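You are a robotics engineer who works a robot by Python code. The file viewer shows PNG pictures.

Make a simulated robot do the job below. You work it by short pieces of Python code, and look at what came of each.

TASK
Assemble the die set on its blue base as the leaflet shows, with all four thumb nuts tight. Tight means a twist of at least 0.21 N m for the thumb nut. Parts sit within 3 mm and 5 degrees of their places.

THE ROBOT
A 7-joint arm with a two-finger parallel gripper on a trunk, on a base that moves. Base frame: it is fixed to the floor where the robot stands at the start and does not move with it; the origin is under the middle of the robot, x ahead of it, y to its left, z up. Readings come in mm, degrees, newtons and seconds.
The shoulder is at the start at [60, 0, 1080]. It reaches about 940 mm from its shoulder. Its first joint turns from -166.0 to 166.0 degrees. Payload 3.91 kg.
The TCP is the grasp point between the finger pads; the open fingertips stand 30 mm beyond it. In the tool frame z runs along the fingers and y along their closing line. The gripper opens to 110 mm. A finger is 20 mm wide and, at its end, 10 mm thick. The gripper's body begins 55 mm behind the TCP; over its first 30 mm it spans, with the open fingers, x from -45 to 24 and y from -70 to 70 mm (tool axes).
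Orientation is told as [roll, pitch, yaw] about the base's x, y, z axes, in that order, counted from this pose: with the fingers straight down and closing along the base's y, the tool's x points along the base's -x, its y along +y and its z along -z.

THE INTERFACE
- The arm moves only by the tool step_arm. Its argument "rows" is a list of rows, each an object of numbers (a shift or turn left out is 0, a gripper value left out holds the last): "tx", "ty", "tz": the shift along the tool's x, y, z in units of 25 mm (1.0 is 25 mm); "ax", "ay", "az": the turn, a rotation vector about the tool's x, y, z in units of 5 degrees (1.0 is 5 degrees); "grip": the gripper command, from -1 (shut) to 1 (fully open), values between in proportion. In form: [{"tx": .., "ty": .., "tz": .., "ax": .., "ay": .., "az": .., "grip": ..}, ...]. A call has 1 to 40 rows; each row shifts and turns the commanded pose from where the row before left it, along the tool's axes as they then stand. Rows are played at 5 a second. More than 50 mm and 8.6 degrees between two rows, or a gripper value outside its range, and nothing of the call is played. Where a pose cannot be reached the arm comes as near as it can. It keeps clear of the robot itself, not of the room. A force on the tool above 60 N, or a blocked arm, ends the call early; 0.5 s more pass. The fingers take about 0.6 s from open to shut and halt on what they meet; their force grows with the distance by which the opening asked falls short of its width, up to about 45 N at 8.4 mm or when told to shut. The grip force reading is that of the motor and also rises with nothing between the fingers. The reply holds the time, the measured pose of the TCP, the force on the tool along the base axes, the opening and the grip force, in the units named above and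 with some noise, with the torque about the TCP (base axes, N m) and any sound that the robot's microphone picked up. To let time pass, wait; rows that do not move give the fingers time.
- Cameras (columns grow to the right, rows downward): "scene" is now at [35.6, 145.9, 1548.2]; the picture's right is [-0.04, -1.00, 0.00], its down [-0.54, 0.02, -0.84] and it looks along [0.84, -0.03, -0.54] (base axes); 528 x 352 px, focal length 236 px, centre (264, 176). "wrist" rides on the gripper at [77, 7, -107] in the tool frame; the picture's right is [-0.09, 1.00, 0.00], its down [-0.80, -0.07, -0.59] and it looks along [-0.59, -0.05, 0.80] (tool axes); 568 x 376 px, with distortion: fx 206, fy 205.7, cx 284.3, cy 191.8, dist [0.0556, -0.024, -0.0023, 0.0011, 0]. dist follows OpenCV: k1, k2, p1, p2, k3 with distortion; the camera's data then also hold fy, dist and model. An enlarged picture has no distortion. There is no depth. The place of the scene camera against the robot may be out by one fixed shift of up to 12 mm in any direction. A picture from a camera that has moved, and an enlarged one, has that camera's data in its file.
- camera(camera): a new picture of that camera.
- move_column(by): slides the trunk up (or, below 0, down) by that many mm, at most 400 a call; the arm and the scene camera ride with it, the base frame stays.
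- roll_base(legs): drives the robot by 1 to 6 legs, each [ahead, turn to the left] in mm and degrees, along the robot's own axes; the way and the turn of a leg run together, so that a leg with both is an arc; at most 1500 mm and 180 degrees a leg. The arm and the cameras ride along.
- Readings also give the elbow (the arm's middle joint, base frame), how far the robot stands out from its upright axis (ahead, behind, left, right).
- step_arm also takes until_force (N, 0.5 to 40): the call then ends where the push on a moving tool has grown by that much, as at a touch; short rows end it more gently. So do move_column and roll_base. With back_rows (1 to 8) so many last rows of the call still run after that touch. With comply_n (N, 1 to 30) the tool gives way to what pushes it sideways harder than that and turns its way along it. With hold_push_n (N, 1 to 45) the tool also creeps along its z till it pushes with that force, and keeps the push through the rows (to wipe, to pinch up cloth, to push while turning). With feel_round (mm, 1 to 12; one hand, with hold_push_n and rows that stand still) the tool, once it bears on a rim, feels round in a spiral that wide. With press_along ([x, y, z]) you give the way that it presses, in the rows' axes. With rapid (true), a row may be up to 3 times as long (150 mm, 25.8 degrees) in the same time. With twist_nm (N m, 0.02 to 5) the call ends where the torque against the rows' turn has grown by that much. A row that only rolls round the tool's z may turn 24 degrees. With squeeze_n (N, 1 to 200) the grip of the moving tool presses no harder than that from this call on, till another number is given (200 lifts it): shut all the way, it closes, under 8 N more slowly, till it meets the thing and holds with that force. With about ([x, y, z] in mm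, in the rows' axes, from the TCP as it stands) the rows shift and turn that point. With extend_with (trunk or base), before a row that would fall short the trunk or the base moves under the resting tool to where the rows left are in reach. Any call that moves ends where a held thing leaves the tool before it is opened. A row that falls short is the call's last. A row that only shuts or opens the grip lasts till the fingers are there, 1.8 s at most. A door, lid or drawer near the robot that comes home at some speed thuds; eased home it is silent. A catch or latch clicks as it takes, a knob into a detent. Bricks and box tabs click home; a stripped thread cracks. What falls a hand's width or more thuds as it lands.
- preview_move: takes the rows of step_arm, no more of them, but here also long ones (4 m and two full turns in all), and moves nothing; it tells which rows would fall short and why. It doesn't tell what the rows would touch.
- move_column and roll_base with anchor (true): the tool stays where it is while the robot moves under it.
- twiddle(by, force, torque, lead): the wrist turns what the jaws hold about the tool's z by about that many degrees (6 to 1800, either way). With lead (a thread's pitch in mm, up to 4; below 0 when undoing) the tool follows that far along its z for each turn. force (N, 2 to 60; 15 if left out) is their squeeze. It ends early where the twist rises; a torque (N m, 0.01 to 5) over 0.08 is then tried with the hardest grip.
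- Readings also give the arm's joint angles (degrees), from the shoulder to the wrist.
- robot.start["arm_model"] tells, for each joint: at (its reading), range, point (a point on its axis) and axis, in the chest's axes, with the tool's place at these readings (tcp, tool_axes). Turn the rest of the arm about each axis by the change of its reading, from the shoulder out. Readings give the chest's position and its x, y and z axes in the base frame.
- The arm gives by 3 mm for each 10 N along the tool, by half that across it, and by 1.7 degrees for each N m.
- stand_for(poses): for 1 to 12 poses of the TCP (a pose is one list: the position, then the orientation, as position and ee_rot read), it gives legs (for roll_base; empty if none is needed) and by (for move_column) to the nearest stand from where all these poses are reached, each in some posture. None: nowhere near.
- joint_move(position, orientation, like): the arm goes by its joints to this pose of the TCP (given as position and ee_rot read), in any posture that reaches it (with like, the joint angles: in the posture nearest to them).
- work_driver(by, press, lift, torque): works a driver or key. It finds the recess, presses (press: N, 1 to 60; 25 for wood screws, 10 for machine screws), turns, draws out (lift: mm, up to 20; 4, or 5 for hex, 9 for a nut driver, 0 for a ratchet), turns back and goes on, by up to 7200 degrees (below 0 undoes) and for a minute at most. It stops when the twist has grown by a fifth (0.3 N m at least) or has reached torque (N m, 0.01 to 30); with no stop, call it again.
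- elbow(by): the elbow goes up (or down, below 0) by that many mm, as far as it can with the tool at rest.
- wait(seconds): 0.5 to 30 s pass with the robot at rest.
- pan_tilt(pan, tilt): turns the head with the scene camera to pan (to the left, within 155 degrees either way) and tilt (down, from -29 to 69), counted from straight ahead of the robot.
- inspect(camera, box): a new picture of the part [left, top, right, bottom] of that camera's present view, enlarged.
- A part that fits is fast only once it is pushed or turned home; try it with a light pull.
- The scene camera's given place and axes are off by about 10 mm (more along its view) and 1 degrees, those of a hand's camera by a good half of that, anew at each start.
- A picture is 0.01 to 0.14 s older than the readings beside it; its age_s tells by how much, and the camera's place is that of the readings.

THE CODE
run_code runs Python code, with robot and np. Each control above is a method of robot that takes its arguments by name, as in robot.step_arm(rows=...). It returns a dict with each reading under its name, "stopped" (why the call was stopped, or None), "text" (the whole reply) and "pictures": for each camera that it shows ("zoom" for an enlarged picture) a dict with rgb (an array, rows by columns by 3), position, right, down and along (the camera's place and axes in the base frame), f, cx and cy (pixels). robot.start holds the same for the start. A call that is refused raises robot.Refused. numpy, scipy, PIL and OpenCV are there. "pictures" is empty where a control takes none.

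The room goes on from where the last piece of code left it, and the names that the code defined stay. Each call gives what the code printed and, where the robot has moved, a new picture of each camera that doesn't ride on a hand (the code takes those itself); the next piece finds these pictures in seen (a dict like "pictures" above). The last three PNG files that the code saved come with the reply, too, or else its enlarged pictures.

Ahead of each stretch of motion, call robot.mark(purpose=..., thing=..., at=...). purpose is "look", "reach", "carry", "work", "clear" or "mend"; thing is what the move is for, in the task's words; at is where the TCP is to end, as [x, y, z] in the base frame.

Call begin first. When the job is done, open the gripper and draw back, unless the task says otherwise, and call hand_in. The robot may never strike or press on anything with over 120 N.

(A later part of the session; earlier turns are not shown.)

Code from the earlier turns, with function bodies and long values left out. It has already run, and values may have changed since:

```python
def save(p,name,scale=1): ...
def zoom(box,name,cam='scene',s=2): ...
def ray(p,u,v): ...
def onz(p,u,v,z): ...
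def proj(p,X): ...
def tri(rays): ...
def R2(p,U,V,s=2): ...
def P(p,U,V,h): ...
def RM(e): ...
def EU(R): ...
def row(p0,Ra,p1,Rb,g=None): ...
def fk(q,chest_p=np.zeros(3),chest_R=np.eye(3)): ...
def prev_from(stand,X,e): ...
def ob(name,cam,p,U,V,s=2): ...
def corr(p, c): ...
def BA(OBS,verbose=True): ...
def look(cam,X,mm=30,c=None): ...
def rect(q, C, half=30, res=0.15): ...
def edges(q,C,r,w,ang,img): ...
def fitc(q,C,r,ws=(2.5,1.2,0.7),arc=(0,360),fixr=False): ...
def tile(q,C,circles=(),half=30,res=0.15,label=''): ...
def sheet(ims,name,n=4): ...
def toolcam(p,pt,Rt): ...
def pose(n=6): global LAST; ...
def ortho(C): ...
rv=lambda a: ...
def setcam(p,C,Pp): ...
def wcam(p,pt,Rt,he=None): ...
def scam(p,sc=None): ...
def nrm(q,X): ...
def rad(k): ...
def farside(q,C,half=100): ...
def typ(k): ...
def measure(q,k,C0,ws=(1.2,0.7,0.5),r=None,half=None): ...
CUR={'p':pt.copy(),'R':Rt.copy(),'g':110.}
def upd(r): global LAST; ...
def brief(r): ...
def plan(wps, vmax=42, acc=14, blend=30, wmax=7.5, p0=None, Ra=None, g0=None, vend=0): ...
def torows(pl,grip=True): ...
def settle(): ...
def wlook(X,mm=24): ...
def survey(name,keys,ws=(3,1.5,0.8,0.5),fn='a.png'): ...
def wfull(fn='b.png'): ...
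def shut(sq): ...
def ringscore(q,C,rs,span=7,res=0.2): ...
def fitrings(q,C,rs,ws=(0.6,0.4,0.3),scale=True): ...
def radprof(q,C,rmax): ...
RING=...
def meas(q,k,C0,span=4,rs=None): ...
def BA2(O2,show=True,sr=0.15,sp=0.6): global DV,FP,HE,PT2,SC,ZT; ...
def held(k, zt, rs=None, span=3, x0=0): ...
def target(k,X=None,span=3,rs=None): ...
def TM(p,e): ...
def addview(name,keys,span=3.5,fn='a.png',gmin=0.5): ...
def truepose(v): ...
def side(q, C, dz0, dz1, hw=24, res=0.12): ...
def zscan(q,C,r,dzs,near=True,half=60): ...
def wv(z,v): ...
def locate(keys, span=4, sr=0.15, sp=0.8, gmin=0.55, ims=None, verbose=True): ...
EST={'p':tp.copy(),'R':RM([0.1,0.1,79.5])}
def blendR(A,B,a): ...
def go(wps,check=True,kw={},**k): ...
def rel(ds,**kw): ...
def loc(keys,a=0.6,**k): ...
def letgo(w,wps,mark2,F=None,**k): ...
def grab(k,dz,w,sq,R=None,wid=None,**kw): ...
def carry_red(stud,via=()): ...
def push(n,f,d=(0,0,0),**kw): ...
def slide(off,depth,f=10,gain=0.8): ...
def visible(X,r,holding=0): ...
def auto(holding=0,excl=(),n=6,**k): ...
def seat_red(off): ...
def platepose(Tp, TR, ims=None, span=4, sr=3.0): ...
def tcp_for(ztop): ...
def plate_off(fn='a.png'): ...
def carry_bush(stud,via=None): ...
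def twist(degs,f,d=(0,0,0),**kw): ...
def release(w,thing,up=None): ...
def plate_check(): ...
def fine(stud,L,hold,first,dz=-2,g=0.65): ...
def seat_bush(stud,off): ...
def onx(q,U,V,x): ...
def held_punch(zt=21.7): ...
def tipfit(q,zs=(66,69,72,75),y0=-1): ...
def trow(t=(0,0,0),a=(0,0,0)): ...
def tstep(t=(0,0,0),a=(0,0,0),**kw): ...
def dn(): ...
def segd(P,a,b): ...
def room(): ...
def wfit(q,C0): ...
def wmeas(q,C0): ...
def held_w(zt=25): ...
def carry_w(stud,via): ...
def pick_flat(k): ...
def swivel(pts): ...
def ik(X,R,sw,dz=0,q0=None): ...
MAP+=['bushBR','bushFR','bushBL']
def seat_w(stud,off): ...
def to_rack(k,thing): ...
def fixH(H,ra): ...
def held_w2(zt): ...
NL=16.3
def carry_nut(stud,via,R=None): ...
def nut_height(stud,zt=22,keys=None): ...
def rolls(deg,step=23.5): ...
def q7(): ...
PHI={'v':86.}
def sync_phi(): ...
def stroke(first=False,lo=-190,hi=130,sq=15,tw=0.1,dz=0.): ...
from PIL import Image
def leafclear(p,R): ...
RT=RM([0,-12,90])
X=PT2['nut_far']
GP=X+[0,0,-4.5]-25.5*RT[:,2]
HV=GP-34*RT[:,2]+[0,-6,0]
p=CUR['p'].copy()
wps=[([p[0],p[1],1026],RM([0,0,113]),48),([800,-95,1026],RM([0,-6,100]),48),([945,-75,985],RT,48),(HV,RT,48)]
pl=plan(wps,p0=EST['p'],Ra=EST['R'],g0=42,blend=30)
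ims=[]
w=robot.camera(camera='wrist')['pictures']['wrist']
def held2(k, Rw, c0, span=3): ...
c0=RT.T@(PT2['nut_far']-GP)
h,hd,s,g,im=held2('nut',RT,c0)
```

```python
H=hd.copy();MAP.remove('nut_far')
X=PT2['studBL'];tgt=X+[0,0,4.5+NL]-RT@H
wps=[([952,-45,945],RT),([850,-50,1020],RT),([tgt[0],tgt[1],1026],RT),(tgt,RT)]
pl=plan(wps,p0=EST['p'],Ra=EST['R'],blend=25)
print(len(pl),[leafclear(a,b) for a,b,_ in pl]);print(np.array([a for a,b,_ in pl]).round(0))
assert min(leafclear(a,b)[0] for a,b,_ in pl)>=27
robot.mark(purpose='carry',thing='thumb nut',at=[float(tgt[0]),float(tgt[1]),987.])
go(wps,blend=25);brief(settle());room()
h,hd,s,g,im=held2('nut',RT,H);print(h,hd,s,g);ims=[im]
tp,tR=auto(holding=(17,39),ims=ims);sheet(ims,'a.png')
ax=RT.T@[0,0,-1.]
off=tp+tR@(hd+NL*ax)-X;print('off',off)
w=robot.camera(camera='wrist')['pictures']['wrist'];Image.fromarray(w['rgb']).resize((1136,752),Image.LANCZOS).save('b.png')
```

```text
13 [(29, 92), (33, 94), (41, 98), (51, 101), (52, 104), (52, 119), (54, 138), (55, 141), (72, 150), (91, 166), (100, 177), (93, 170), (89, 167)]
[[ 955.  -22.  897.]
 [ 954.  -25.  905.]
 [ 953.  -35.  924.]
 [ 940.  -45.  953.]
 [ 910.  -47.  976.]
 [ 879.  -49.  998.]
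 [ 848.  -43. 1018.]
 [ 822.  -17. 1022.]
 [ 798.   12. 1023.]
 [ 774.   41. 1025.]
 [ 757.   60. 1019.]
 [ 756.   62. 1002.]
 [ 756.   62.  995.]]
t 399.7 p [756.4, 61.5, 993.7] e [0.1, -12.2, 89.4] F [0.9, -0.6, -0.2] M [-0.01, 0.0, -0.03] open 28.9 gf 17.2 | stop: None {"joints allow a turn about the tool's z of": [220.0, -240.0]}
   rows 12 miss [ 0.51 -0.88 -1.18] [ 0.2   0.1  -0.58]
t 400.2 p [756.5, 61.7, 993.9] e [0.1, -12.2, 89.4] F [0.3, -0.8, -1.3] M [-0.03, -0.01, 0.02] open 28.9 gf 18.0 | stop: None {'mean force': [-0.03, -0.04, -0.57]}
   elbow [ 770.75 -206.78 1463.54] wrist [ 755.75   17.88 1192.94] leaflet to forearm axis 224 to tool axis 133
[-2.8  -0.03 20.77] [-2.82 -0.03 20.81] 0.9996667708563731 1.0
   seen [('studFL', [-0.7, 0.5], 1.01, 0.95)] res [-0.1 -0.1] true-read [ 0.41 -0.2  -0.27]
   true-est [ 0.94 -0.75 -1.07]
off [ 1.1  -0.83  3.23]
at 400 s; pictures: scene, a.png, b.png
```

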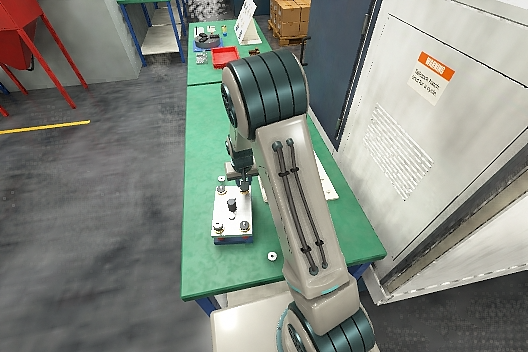

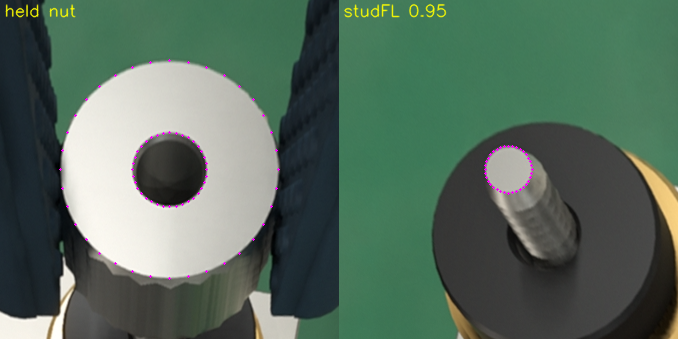

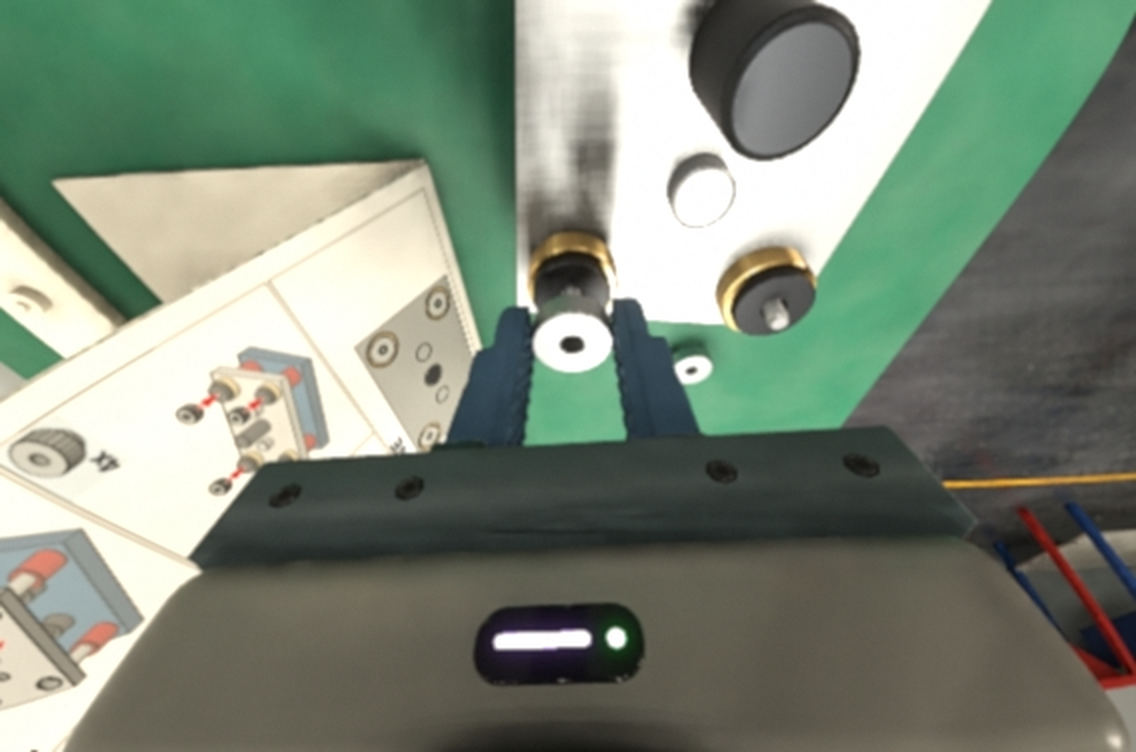

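```python
H=hd.copy()
rel([[-0.7*off[0],-0.7*off[1],-1.5]]);settle()
tp,tR=auto(holding=(17,39));off=tp+tR@(H+NL*ax)-X;print('off',off)
if np.hypot(*off[:2])<1.2:
    push(5,4,d=(-0.45*off[0],-0.45*off[1],-0.5),press_along=[float(a) for a in ax])
    h,hd,s,g,im=held2('nut',RT,H);print(h,hd,s,g);ims=[im]
    tp,tR=auto(holding=(17,39),ims=ims);sheet(ims,'a.png');print('off',tp+tR@(hd+NL*ax)-X)
```

```text
t 400.8 p [755.2, 62.0, 990.8] e [0.1, -12.1, 89.4] F [0.7, 2.1, -0.6] M [0.01, 0.03, 0.01] open 28.9 gf 17.2 | stop: None {"joints allow a turn about the tool's z of": [220.0, -240.0]}
   seen [('studFL', [-0.5, 0.7], 1.005, 0.94)] res [-0.  -0.1] true-read [ 0.27 -0.32 -0.3 ]
   true-est [ 0.    0.1  -1.06]
off [-0.05  0.15  1.1 ]
t 402.7 p [756.4, 62.4, 987.2] e [0.1, -12.2, 89.4] F [-0.2, -1.2, 2.5] M [0.0, -0.01, 0.01] open 28.9 gf 17.7 | stop: None {'mean force': [0.24, -0.75, 1.42], "joints allow a turn about the tool's z of": [220.0, -240.0]}
[-2.61  0.02 20.77] [-2.62  0.02 20.78] 0.9998451245385378 0.9958333333333333
   seen [('studFL', [0.8, 0.3], 1.001, 0.96)] res [ 0.1 -0. ] true-read [-0.65 -0.29  0.02]
   true-est [-0.04 -0.27  0.02]
off [-0.18 -0.42 -3.19]
at 403 s; pictures: scene, a.png
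```

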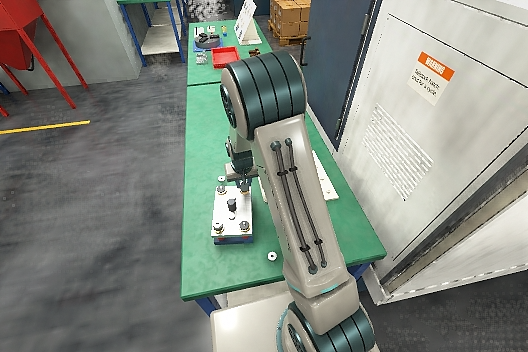

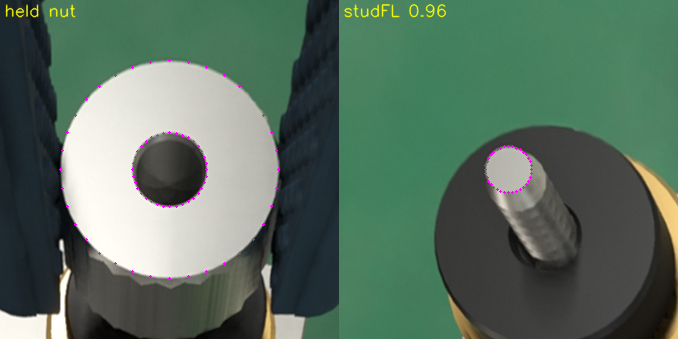

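```python
H=hd.copy()
robot.mark(purpose='work',thing='thumb nut',at=[float(X[0]),float(X[1]),987.])
degs=[4]+[8]*11+[4]
r=upd(robot.step_arm(rows=[trow((0,0,0),[float(v) for v in ax*a]) for a in degs],about=[float(a) for a in H+8*ax],hold_push_n=3,press_along=[float(a) for a in ax],twist_nm=0.12));brief(r)
Rw=rv([0,0,-96])@RT
h,hd,s,g,im=held2('nut',Rw,H);print(h,hd,s,g);ims=[im]
EST['p']=CUR['p'].copy();EST['R']=Rw if not r['stopped'] else CUR['R'].copy()
tp,tR=auto(holding=(17,39),ims=ims);sheet(ims,'a.png');print('off',tp+tR@(hd+NL*ax)-X)
w=robot.camera(camera='wrist')['pictures']['wrist'];Image.fromarray(w['rgb']).resize((1136,752),Image.LANCZOS).save('b.png')
```

```text
t 405.8 p [747.9, 68.6, 986.9] e [0.0, -12.2, -6.3] F [0.3, -0.4, 3.6] M [-0.04, 0.02, 0.04] open 28.9 gf 17.4 | stop: None {"joints allow a turn about the tool's z of": [110.0, -330.0]}
[-2.49  0.   20.76] [-2.75 -0.02 21.2 ] 0.9966005708469088 0.9375
   seen [('studFL', [-0.8, -1.6], 1.0, 1.0), ('studBR', [-0.9, -1.4], 1.004, 0.92), ('nut_r', [-1.2, -1.3], 1.007, 0.85)] res [ 0.1 -0.   0.1 -0.  -0.1  0.2] true-read [0.73 1.58 0.24]
   true-est [0.73 1.58 0.24]
off [-0.01 -0.14 -3.63]
at 406 s; pictures: scene, a.png, b.png
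```

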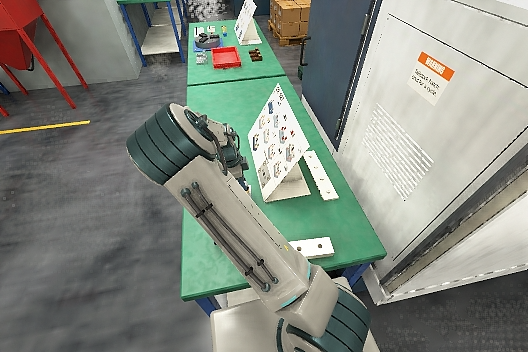

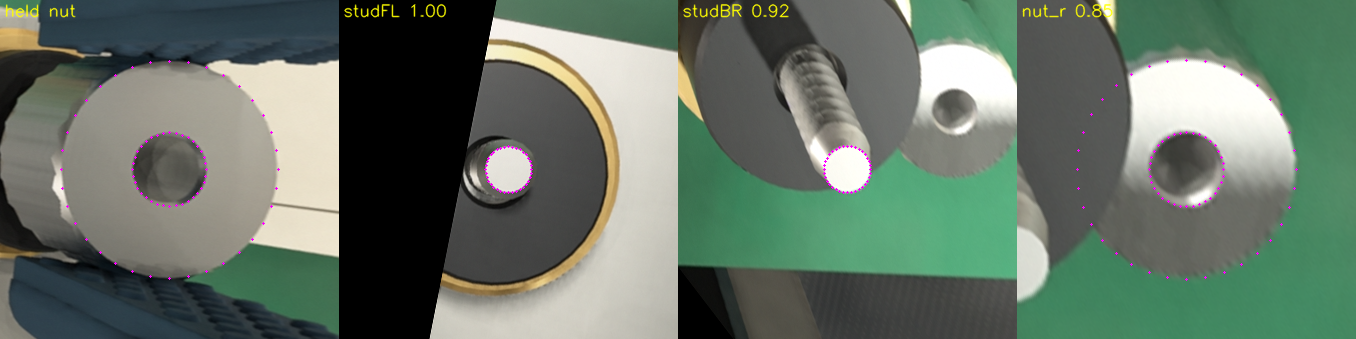

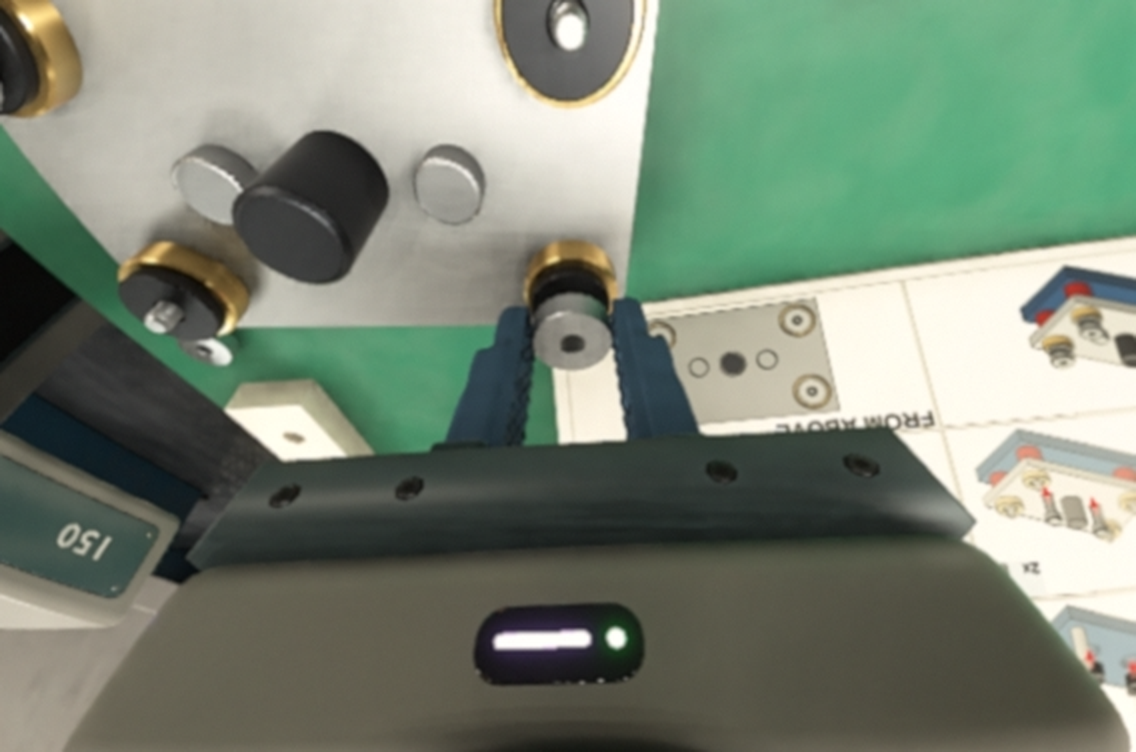

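```python
robot.mark(purpose='work',thing='thumb nut',at=[float(X[0]),float(X[1]),988.5])
R1=RM([0,0,4]);p1=np.array([X[0],X[1],988.5+0.8])
Rm=blendR(Rw,R1,0.5);pm=(tp+p1)/2
rows=[trow([float(v) for v in Rw.T@[0,0,0.0]]),{'grip':42/55-1},row(tp,Rw,pm,Rm),row(pm,Rm,p1,R1)][1:]
PHI['v']=76
rows+=rolls(-190-76)
print(robot.preview_move(rows=rows)['text'])
r=upd(robot.step_arm(rows=rows,squeeze_n=15));brief(r);PHI['v']=-190;sync_phi();CUR['g']=42
brief(settle());room()
EST['p']=CUR['p'].copy();EST['R']=CUR['R'].copy()
t=nut_height('studBL',zt=21.5)
```

```text
every row is in reach
t 409.7 p [756.8, 70.6, 988.9] e [0.0, -0.1, -90.1] F [0.6, 0.4, -0.2] M [-0.02, 0.0, -0.01] open 41.6 gf 0.1 | stop: None {"joints allow a turn about the tool's z of": [360.0, -50.0]}
t 410.2 p [756.6, 70.6, 988.8] e [0.0, -0.3, -90.4] F [-0.1, -0.2, 0.2] M [-0.01, -0.02, -0.02] open 41.6 gf 0.2 | stop: None {'mean force': [-0.05, -0.24, -0.16]}
   elbow [ 887.49 -163.27 1422.19] wrist [ 755.45   69.29 1193.27] leaflet to forearm axis 223 to tool axis 134
held [-1.38 -0.23 21.5 ] [-1.3  -0.22 21.37] 1.001 0.89
   seen [('studFL', [0.4, -0.3], 1.004, 1.0)] res [-0. -0.] true-read [-0.29  0.33  0.02]
   true-est [-0.29  0.33  0.02]
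nut top [756.07  69.53 967.46] off [ 0.19 -0.  ]
at 410 s; pictures: scene, a.png
```

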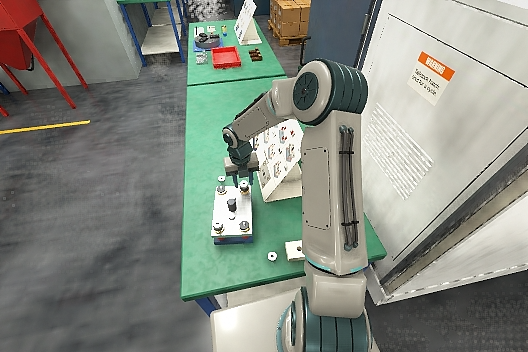

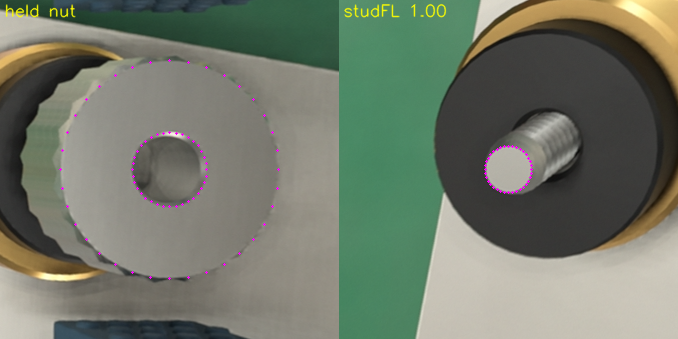

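```python
d=trow((-0.9,-0.15,0.));d['grip']=-1.
r=upd(robot.step_arm(rows=[d,{'grip':-1.}],squeeze_n=15));brief(r);CUR['g']=0.
assert 27<r['opening']<32
tot=96
a,st=stroke(first=True);tot+=a
t=nut_height('studBL',zt=22.5);print(tot)
```

```text
t 412.2 p [756.6, 68.7, 987.9] e [0.0, -0.3, -90.4] F [-0.5, -0.2, 0.1] M [-0.05, 0.04, 0.0] open 29.2 gf 12.8 | stop: None {"joints allow a turn about the tool's z of": [360.0, -50.0]}
t 415.6 p [756.1, 70.0, 988.2] e [0.0, 0.1, -50.0] F [-1.3, 3.5, -0.8] M [0.06, 0.03, 0.04] open 29.0 gf 11.8 | stop: None {"joints allow a turn about the tool's z of": [70.0, -360.0]}
   turned 320 [-39.8, 45.3, -44.1, 104.8, 42.4, 47.7, 114.0]
held [-0.91 -0.05 22.5 ] [-0.18 -0.   21.25] 1.0097 0.83
   seen [('studFL', [0.5, 0.1], 1.003, 1.0)] res [-0. -0.] true-read [-0.39 -0.08  0.08]
   true-est [-0.72 -0.88 -0.53]
nut top [755.79  69.8  967.03] off [-0.09  0.27]
415.6
at 416 s; pictures: scene, a.png
```

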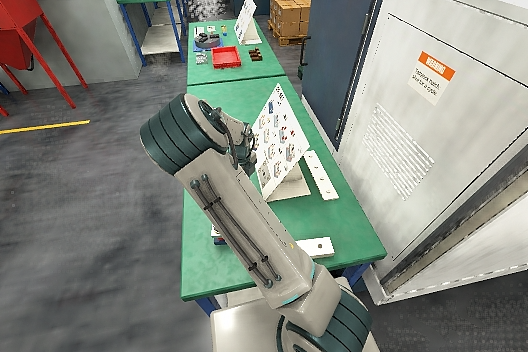

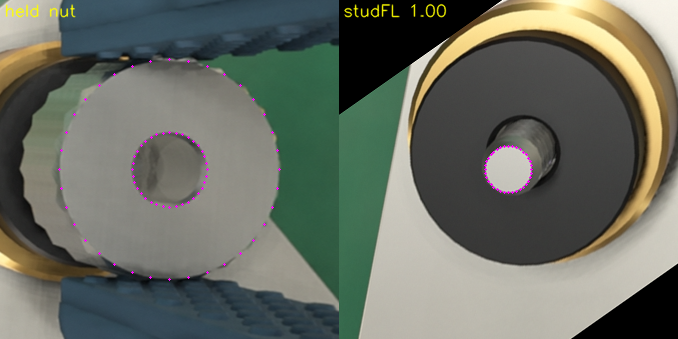

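```python
a,st=stroke(dz=1.0);tot+=a
t=nut_height('studBL',zt=22);print(tot)
```

```text
t 420.7 p [755.8, 67.0, 987.7] e [0.1, -0.1, -89.8] F [0.4, 0.0, -0.6] M [0.05, -0.02, -0.04] open 29.0 gf 12.6 | stop: None {"joints allow a turn about the tool's z of": [360.0, -50.0]}
t 424.1 p [756.5, 68.9, 987.2] e [-0.2, 0.2, -50.3] F [-0.2, 0.1, 0.2] M [0.0, -0.03, 0.03] open 28.7 gf 13.0 | stop: None {"joints allow a turn about the tool's z of": [70.0, -360.0]}
   turned 320 [-39.2, 45.2, -43.3, 104.8, 41.8, 47.3, 114.5]
held [ 0.15 -0.03 22.  ] [ 0.48 -0.   21.41] 1.0046 0.83
   seen [('studFL', [0.2, -0.3], 1.006, 1.0)] res [-0. -0.] true-read [-0.2   0.27 -0.02]
   true-est [ 0.31 -1.09 -1.32]
nut top [755.88  69.57 965.77] off [-0.    0.04]
736.1
at 424 s; pictures: scene, a.png
```

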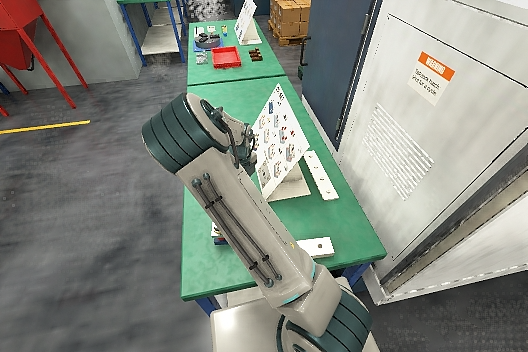

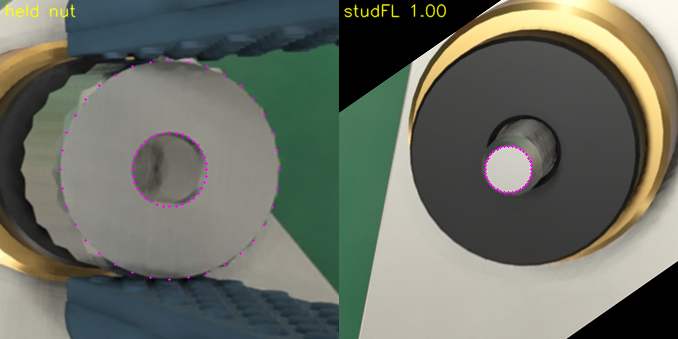

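```python
for i in range(4):
    a,st=stroke(dz=1.1,lo=-200,hi=150);tot+=a
    if st: break
t=nut_height('studBL',zt=22);print(tot)
```

```text
t 429.4 p [755.3, 67.7, 986.9] e [0.0, -0.1, -79.8] F [-0.5, -3.2, 0.2] M [-0.09, 0.0, -0.03] open 28.9 gf 12.7 | stop: None {"joints allow a turn about the tool's z of": [360.0, -40.0]}
t 433.0 p [755.9, 68.8, 986.3] e [0.0, 0.1, -70.3] F [2.0, -0.5, -0.8] M [-0.01, 0.0, 0.01] open 28.6 gf 13.4 | stop: None {"joints allow a turn about the tool's z of": [50.0, -360.0]}
   turned 350 [-42.5, 47.6, -48.3, 104.9, 46.4, 49.6, 131.3]
t 438.3 p [754.6, 69.0, 984.6] e [0.0, 0.2, -79.9] F [0.9, -0.2, 0.0] M [0.0, 0.05, -0.01] open 29.2 gf 12.2 | stop: None {"joints allow a turn about the tool's z of": [360.0, -40.0]}
t 441.9 p [755.6, 69.2, 984.2] e [0.1, -0.3, -69.7] F [-1.1, 0.2, 0.0] M [-0.04, 0.05, 0.1] open 28.8 gf 13.1 | stop: None {"joints allow a turn about the tool's z of": [50.0, -360.0]}
   turned 350 [-42.2, 48.0, -48.0, 104.5, 46.2, 49.8, 131.1]
t 447.3 p [756.3, 70.0, 983.2] e [0.0, 0.1, -80.1] F [-3.0, 0.3, 0.1] M [0.02, 0.07, -0.12] open 29.5 gf 12.8 | stop: None {"joints allow a turn about the tool's z of": [360.0, -40.0]}
t 448.2 p [755.4, 68.4, 984.9] e [0.0, -0.1, -89.6] F [-0.7, -2.7, 0.7] M [-0.03, 0.0, -0.06] open 28.8 gf 12.9 | stop: stopped in row 3: the torque grew by the amount asked; the commanded pose is now the measured one {"joints allow a turn about the tool's z of": [360.0, -50.0], 'stopped in row 3': 'the torque grew by the amount asked; the commanded pose is now the measured one'}
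   turned 10 [17.9, 42.3, 34.4, 104.8, -33.3, 43.6, -146.0]
held [ 0.75 -0.09 22.  ] [ 1.31 -0.04 21.01] 1.0076 0.8
   seen [('studFL', [-1.4, -0.4], 1.011, 1.0)] res [ 0.1 -0.1] true-read [ 0.97  0.17 -0.4 ]
   true-est [ 0.19 -1.04 -3.2 ]
nut top [756.36  69.85 963.49] off [0.48 0.32]
1445.8999999999999
at 448 s; pictures: scene, a.png
```

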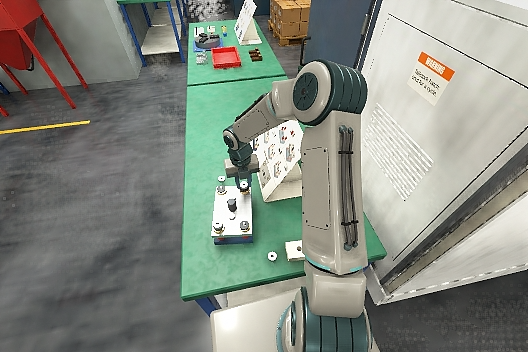

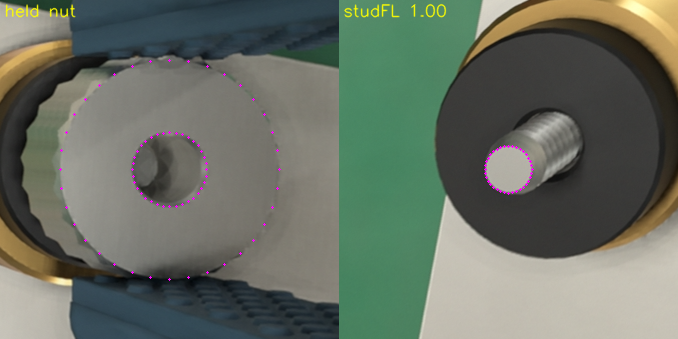

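```python
def tighten(n=38,tw=0.30,goal=0.31):
    sync_phi();a0=PHI['v']
    r=upd(robot.step_arm(rows=[{'grip':-1.}]+[{'az':0.7}]*n,squeeze_n=200,twist_nm=tw));brief(r)
    d=(80-r['ee_rot'][2]-a0)%360;PHI['v']=a0+(d if d<350 else d-360);print('   turned',round(PHI['v']-a0))
    if not r['stopped']: return False
    for i in range(5):
        r=upd(robot.step_arm(rows=[{'az':0.4}]*(3 if i==0 else 2)));print('  ',r['t'],r['ee_rot'],r['moment'],r['wrist_force'],r['opening'],r['stopped'])
        if r['moment'][2]>=goal: break
    sync_phi();print('   in all',round(PHI['v']-a0));return r['moment'][2]>=goal
ok=tighten();print(ok)
t=nut_height('studBL',zt=22)
```

```text
t 454.8 p [755.3, 68.2, 983.6] e [-0.2, -0.3, -147.6] F [-3.1, 1.1, 0.1] M [0.0, 0.02, -0.05] open 28.4 gf 43.6 | stop: stopped in row 19: the torque grew by the amount asked; the commanded pose is now the measured one {"joints allow a turn about the tool's z of": [340.0, -110.0], 'stopped in row 19': 'the torque grew by the amount asked; the commanded pose is now the measured one'}
   turned 58
   455.6 [-0.2, -0.3, -152.6] [-0.02, -0.02, 0.31] [-2.1, -0.3, 0.1] 28.4 None
   in all 63
True
held [ 0.18 -0.08 22.  ] [ 0.55 -0.05 21.34] 1.0051 0.75
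   seen [('nut_l', [0.2, -0.4], 1.005, 0.97), ('nut_r', [-0.7, -0.5], 1.0, 0.86)] res [-0.1  0.1  0.  -0.1] true-read [0.24 0.33 0.2 ]
   true-est [-0.76 -0.46 -1.98]
nut top [755.88  68.87 962.46] off [-0.   -0.66]
at 456 s; pictures: scene, a.png
```

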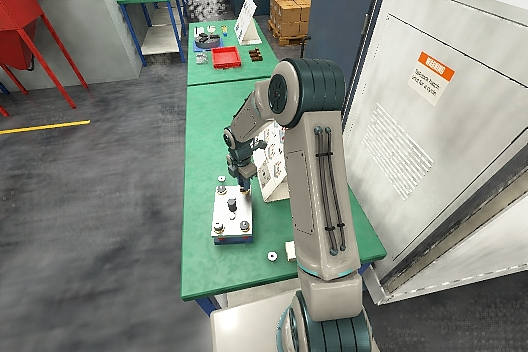

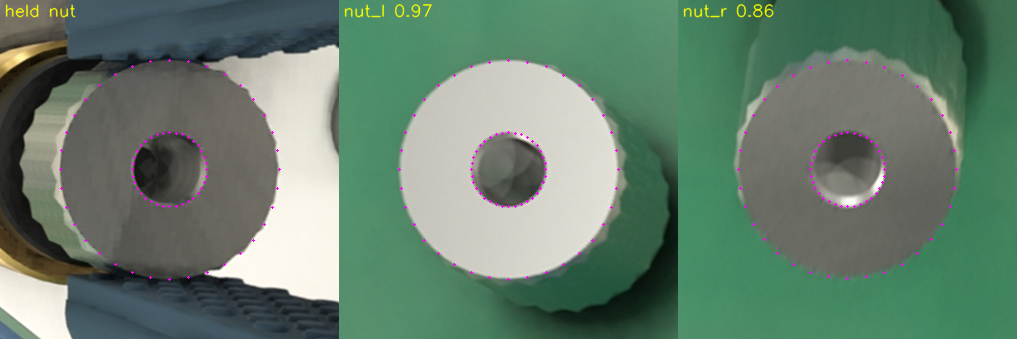

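```python
r=upd(robot.step_arm(rows=[{'az':0.5}]*3));brief(r);sync_phi()
EST['p']=CUR['p'].copy();EST['R']=CUR['R'].copy()
MAP.remove('studBL');PT2['nutBL']=np.array([755.9,69.5,961.9])
RW=RM([0,0,-100]);X=PT2['nut_l'];p=CUR['p'].copy()
wps=[([p[0],p[1],1018],rv([0,0,6])@EST['R'],48),([X[0]+6,X[1]-8,1005],RM([0,0,-104]),48),(X+[0,0,55],RW,48)]
letgo(48,wps,('thumb nut','thumb nut',X+[0,0,21]),F=[0,0,0],blend=25)
PHI['v']=-180;brief(settle());room()
ims=[];tp,tR=auto(ims=ims);sheet(ims,'a.png')
w=robot.camera(camera='wrist')['pictures']['wrist'];Image.fromarray(w['rgb']).resize((1136,752),Image.LANCZOS).save('b.png')
```

```text
t 456.4 p [755.4, 68.3, 983.6] e [-0.2, -0.4, -159.9] F [-1.9, 1.7, 3.1] M [-0.01, 0.05, 0.37] open 28.4 gf 44.1 | stop: None {"joints allow a turn about the tool's z of": [320.0, -120.0]}
t 457.0 p [757.6, 67.6, 982.1] e [-0.3, -0.4, -161.0] F [0.2, 0.4, 0.2] M [0.0, 0.01, -0.01] open 48.4 gf 0.1 | stop: None {'mean force': [-1.05, 0.06, 1.0], "joints allow a turn about the tool's z of": [320.0, -120.0]}
t 460.0 p [679.9, 195.6, 932.6] e [0.4, 0.0, -100.8] F [0.3, -0.4, 0.2] M [0.0, -0.01, 0.02] open 48.4 gf 0.0 | stop: None {"joints allow a turn about the tool's z of": [360.0, -40.0]}
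   rows 13 miss [ 2.15 -0.17  0.9 ] [-0.07 -0.39 -0.8 ]
t 460.5 p [680.3, 195.8, 932.3] e [0.4, 0.0, -100.9] F [0.0, -0.2, 0.3] M [0.01, -0.01, 0.02] open 48.4 gf 0.1 | stop: None {'mean force': [-0.06, -0.1, -0.49]}
   elbow [ 821.5   -79.26 1304.5 ] wrist [ 680.61  196.08 1136.4 ] leaflet to forearm axis 235 to tool axis 256
   seen [('nut_l', [-1.6, -0.7], 1.003, 0.82)] res [ 0.1 -0.1] true-read [ 1.44  0.52 -0.23]
   true-est [3.67 0.57 0.24]
at 460 s; pictures: scene, a.png, b.png
```

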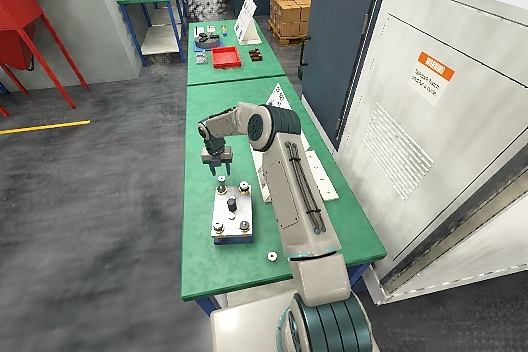

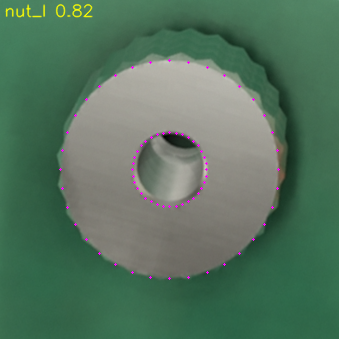

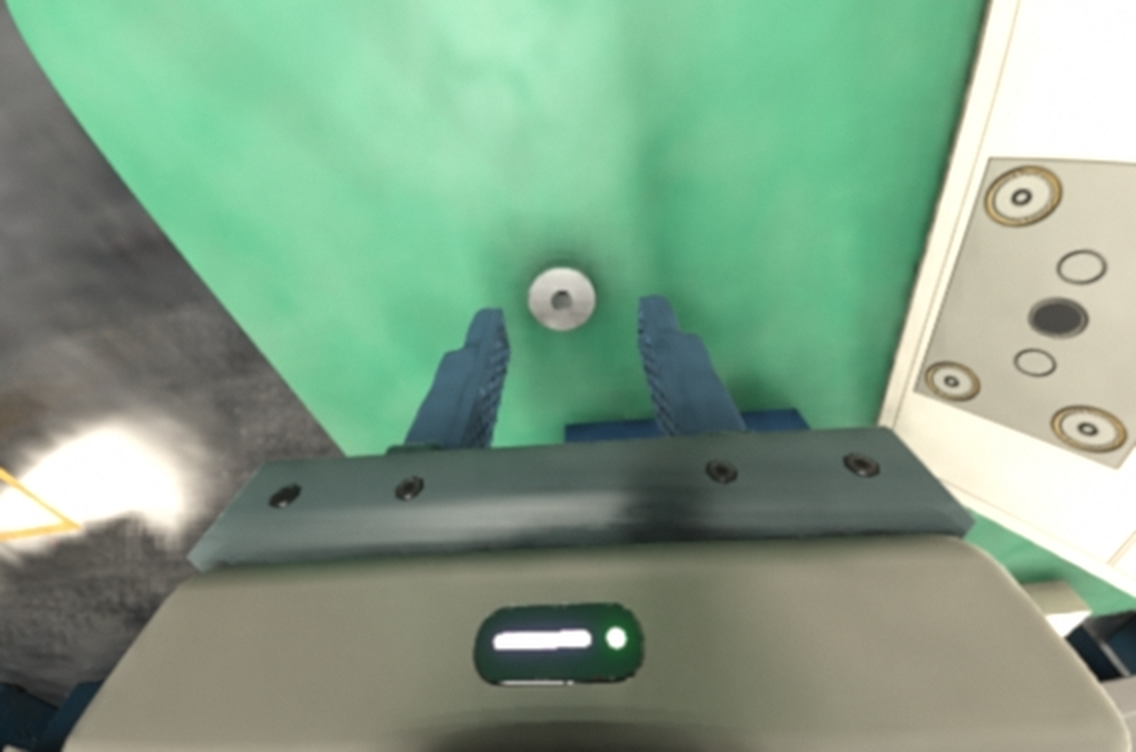

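```python
h,hd,im=grab('nut_l',21,42,20,R=RW,wid=29.3);MAP.remove('nut_l');H=hd.copy()
p=CUR['p'].copy();X=PT2['studFL']
carry_nut('studFL',[([p[0],p[1]-10,1024],RW)],R=RW)
h,hd,s,g,im2=held('nut',H[2]);print(h,hd,s,g);ims=[im,im2]
tp,tR=auto(holding=(19,37),ims=ims);sheet(ims,'a.png')
off=tp+tR@(hd+[0,0,NL])-X;print('off',off)
w=robot.camera(camera='wrist')['pictures']['wrist'];Image.fromarray(w['rgb']).resize((1136,752),Image.LANCZOS).save('b.png')
```

```text
t 461.9 p [679.0, 195.9, 898.3] e [-0.2, -0.1, -100.4] F [0.1, -0.1, -0.2] M [0.03, 0.0, -0.01] open 42.6 gf 0.0 | stop: None {"joints allow a turn about the tool's z of": [360.0, -40.0]}
   rows 4 miss [1.25 0.13 0.6 ] [-0.06  0.21 -0.4 ]
t 463.2 p [678.7, 196.1, 897.9] e [-0.2, -0.1, -100.4] F [0.8, -1.0, 0.6] M [-0.03, 0.0, 0.01] open 29.1 gf 17.5 | stop: None {'mean force': [-0.14, -0.08, -0.09], "joints allow a turn about the tool's z of": [360.0, -40.0]}
   held [-1.23 -0.02 21.  ] [-1.13 -0.01 20.83] 1.0013 0.78
t 465.5 p [673.1, 86.5, 997.3] e [-0.2, -0.1, -100.4] F [0.5, 0.1, -0.3] M [0.02, 0.04, -0.02] open 29.1 gf 17.1 | stop: None {"joints allow a turn about the tool's z of": [360.0, -60.0]}
   rows 9 miss [-0.59  0.73  1.32] [-0.06  0.21 -0.4 ]
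t 466.0 p [673.1, 86.4, 997.3] e [-0.2, -0.1, -100.4] F [-0.2, 0.1, -1.2] M [0.05, -0.01, -0.02] open 29.1 gf 17.8 | stop: None {'mean force': [-0.08, 0.21, -0.49]}
[-1.14 -0.04 20.83] [-1.22 -0.05 20.96] 0.9989771895967133 0.85
   seen [] res [] true-read [0. 0. 0.]
   true-est [-0.5   0.52  1.12]
off [-0.79  0.51  5.69]
at 466 s; pictures: scene, a.png, b.png
```

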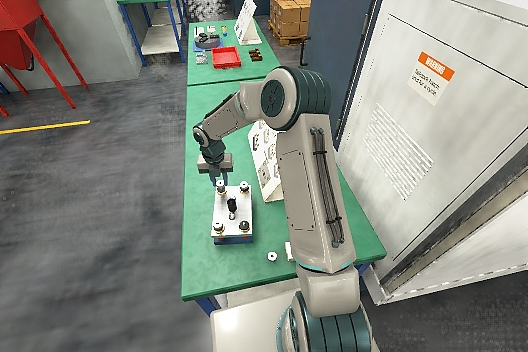

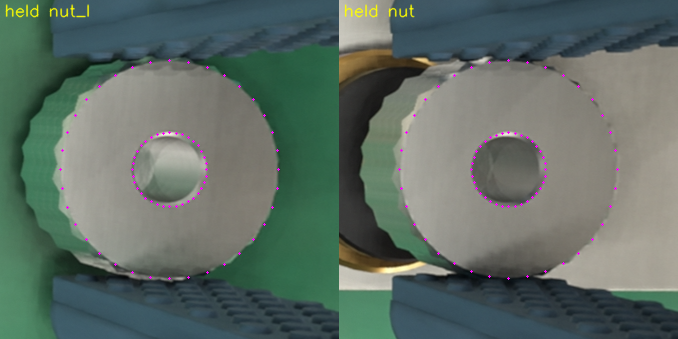

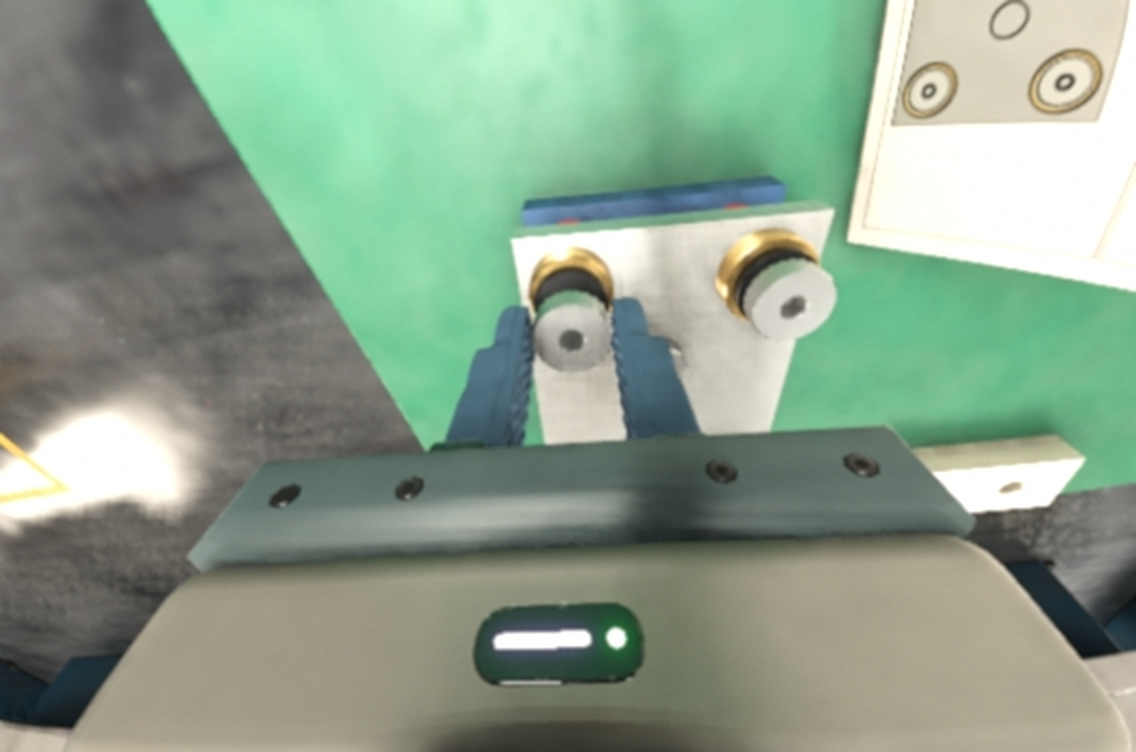

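```python
PT2['nutBL']=np.array([PT2['studBL'][0],PT2['studBL'][1],962.1]);PT2['nutFR']=np.array([PT2['studFR'][0],PT2['studFR'][1],962.05]);MAP+=['nutBL','nutFR']
print(typ('nutBL'),RING[typ('nutBL')])
ims=[];tp,tR=auto(holding=(19,37),ims=ims);sheet(ims,'a.png')
H=hd.copy();off=tp+tR@(H+[0,0,NL])-X;print('off',off)
```

```text
nut [14.15, 4.8]
   seen [('nutBL', [-1.5, -0.6], 0.999, 0.83)] res [ 0.1 -0.1] true-read [1.36 0.62 0.03]
   true-est [1.16 0.83 0.48]
off [0.64 1.16 5.72]
at 466 s; pictures: a.png
```

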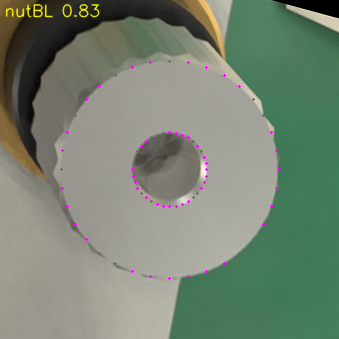

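```python
off=fine('studFL',NL,(19,37),off,dz=-3,g=0.7)
if np.hypot(*off[:2])<1.3:
    push(5,4,d=(-0.45*off[0],-0.45*off[1],-0.5))
    t=nut_height('studFL',zt=21)
```

```text
t 466.4 p [673.2, 86.3, 994.6] e [-0.1, -0.2, -100.4] F [-0.3, 0.9, -1.1] M [-0.04, 0.01, 0.01] open 29.1 gf 17.4 | stop: None {"joints allow a turn about the tool's z of": [360.0, -60.0]}
   seen [('nutBL', [0.0, 0.0], 0.997, 0.82)] res [-0.  0.] true-read [-0.03 -0.01 -0.01]
   true-est [-0.18  0.32  0.65]
off [-0.53  0.3   3.18]
t 468.3 p [673.1, 86.5, 988.7] e [-0.1, -0.2, -100.4] F [0.8, -1.6, 3.2] M [-0.06, -0.03, 0.0] open 29.1 gf 17.1 | stop: None {'mean force': [0.46, -0.49, 0.73], "joints allow a turn about the tool's z of": [360.0, -60.0]}
held [-1.22 -0.03 21.  ] [-1.34 -0.04 21.21] 0.9984 0.82
   seen [('nutBL', [-0.8, 0.2], 1.002, 0.9)] res [0.1 0. ] true-read [ 0.59 -0.05  0.18]
   true-est [0.01 0.52 0.18]
nut top [673.38  85.07 967.68] off [-0.1   0.41]
at 468 s; pictures: scene, a.png
```

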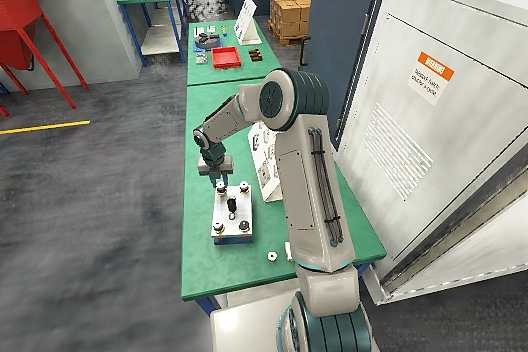

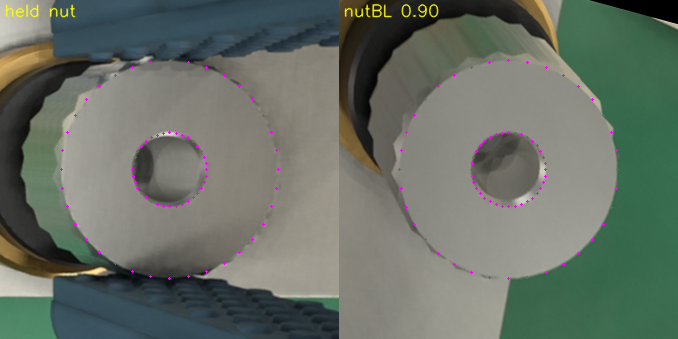

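```python
robot.mark(purpose='work',thing='thumb nut',at=[float(X[0]),float(X[1]),984.])
MAP.remove('studFL');sync_phi();print(PHI)
tot=0
a,st=stroke(first=True,hi=150);tot+=a
t=nut_height('studFL',zt=21.5);print(tot)
if not st and t[2]<967.3:
    a,st=stroke(dz=1.2,lo=-200,hi=150);tot+=a
    t=nut_height('studFL',zt=21.5);print(tot)
```

```text
{'v': -179.6}
t 471.9 p [673.2, 84.6, 987.4] e [-0.2, 0.1, -70.3] F [-0.7, -2.9, 0.1] M [-0.1, 0.14, 0.03] open 28.8 gf 17.3 | stop: None {"joints allow a turn about the tool's z of": [40.0, -360.0]}
   turned 330 [-47.5, 50.0, -46.0, 97.4, 44.5, 52.5, 143.2]
held [-1.28 -0.1  21.5 ] [-0.87 -0.07 20.79] 1.0055 0.86
   seen [] res [] true-read [ 0.  0. -0.]
   true-est [-0.48 -1.64 -1.41]
nut top [673.35  83.77 966.61] off [-0.14 -0.89]
329.9
t 477.2 p [671.9, 86.4, 986.0] e [-0.1, 0.1, -79.6] F [-1.6, 1.6, 0.3] M [0.0, 0.04, 0.0] open 28.9 gf 12.7 | stop: None {"joints allow a turn about the tool's z of": [360.0, -40.0]}
t 480.8 p [672.5, 85.0, 984.6] e [-0.3, -0.1, -70.4] F [1.0, -3.0, -0.8] M [-0.11, 0.05, 0.04] open 29.1 gf 12.6 | stop: None {"joints allow a turn about the tool's z of": [40.0, -360.0]}
   turned 351 [-47.3, 50.4, -45.7, 97.2, 44.6, 52.3, 143.3]
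held [-2.77 -0.17 21.5 ] [-1.5  -0.08 19.37] 1.0167 0.9
   seen [] res [] true-read [0. 0. 0.]
   true-est [-0.89 -0.26 -3.36]
nut top [672.85  83.5  965.23] off [-0.64 -1.16]
680.7
at 481 s; pictures: scene, a.png
```

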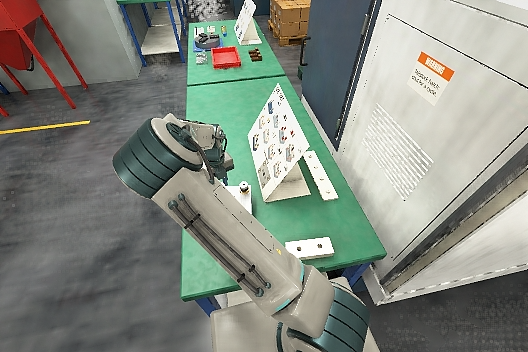

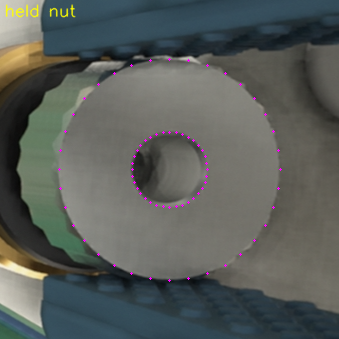

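```python
for i in range(4):
    a,st=stroke(dz=0.6,lo=-200,hi=150);tot+=a
    if st or LAST['moment'][2]>0.13: break
t=nut_height('studFL',zt=21);print(tot,PHI)
```

```text
t 486.1 p [673.0, 85.1, 985.9] e [0.1, -0.1, -79.9] F [-2.3, 1.5, 0.7] M [-0.01, 0.01, -0.02] open 29.2 gf 12.7 | stop: None {"joints allow a turn about the tool's z of": [360.0, -40.0]}
t 489.7 p [673.9, 85.5, 984.7] e [-0.3, -0.1, -70.4] F [0.0, -6.2, 0.0] M [-0.14, 0.01, 0.05] open 29.2 gf 12.7 | stop: None {"joints allow a turn about the tool's z of": [40.0, -360.0]}
   turned 350 [-47.7, 50.7, -46.5, 97.2, 45.3, 52.8, 142.8]
t 495.4 p [673.5, 85.7, 984.1] e [-0.1, 0.1, -79.7] F [-0.8, -0.5, 0.6] M [-0.01, -0.05, 0.0] open 29.1 gf 11.8 | stop: None {"joints allow a turn about the tool's z of": [360.0, -40.0]}
t 499.1 p [673.3, 85.5, 984.1] e [0.1, 0.0, -70.0] F [-1.8, 0.1, -0.7] M [0.01, 0.1, -0.02] open 28.9 gf 12.3 | stop: None {"joints allow a turn about the tool's z of": [40.0, -360.0]}
   turned 350 [-47.7, 50.4, -45.9, 97.5, 44.5, 51.9, 143.0]
t 504.5 p [672.6, 85.6, 983.1] e [0.2, 0.1, -79.6] F [-0.1, -0.3, -0.1] M [0.01, -0.02, 0.0] open 29.0 gf 11.7 | stop: None {"joints allow a turn about the tool's z of": [360.0, -40.0]}
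t 506.2 p [672.5, 83.8, 982.4] e [0.2, -0.1, -177.5] F [-0.6, -1.1, 0.6] M [0.02, -0.01, -0.05] open 29.0 gf 11.4 | stop: stopped in row 6: the torque grew by the amount asked; the commanded pose is now the measured one {"joints allow a turn about the tool's z of": [290.0, -140.0], 'stopped in row 6': 'the torque grew by the amount asked; the commanded pose is now the measured one'}
   turned 98 [-5.9, 41.6, 14.4, 97.3, -13.9, 43.0, -65.5]
held [-0.02 -0.05 21.  ] [-0.11 -0.05 21.16] 0.9988 0.75
   seen [('nutFR', [-0.2, 0.6], 0.994, 0.91)] res [ 0. -0.] true-read [ 0.27 -0.33  0.09]
   true-est [-0.09 -1.64 -3.46]
nut top [672.63  83.43 961.33] off [-0.86 -1.23]
1479.4 {'v': -102.50000000000003}
at 506 s; pictures: scene, a.png
```

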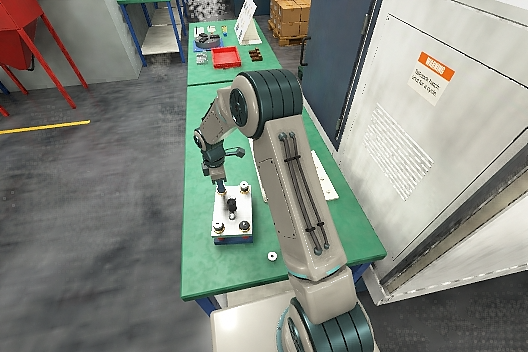

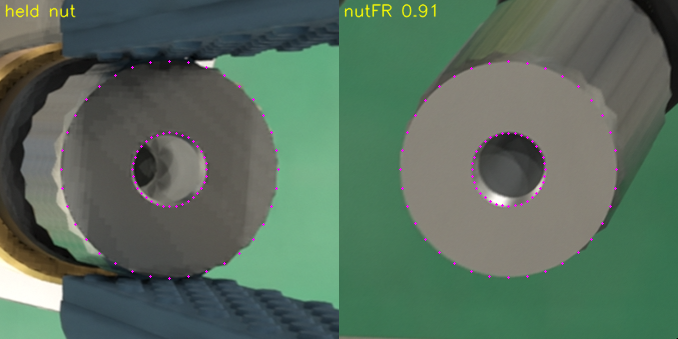

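```python
ok=tighten(tw=0.33,goal=0.33);print(ok,PHI)
t=nut_height('studFL',zt=21)
```

```text
t 513.7 p [672.7, 83.7, 982.3] e [0.2, 0.1, 140.0] F [-1.4, -0.7, 1.0] M [0.0, 0.02, -0.15] open 28.2 gf 44.1 | stop: stopped in row 14: the torque grew by the amount asked; the commanded pose is now the measured one {"joints allow a turn about the tool's z of": [250.0, -180.0], 'stopped in row 14': 'the torque grew by the amount asked; the commanded pose is now the measured one'}
   turned 42
   514.6 [0.2, -0.2, 135.1] [0.02, -0.02, 0.32] [-2.2, 1.5, 0.3] 28.6 None
   515.2 [0.2, 0.0, 131.0] [-0.04, 0.02, 0.38] [-0.7, -0.5, 0.9] 28.3 None
   in all 52
True {'v': -51.0}
held [-0.22  0.01 21.  ] [-0.22  0.01 21.  ] 1.0 0.96
   seen [('nutBL', [-1.2, -1.6], 0.999, 0.95)] res [-0.1  0.1] true-read [1.   1.29 0.39]
   true-est [ 1.1   0.77 -1.18]
nut top [673.73  85.03 961.69] off [0.25 0.37]
at 515 s; pictures: scene, a.png
```

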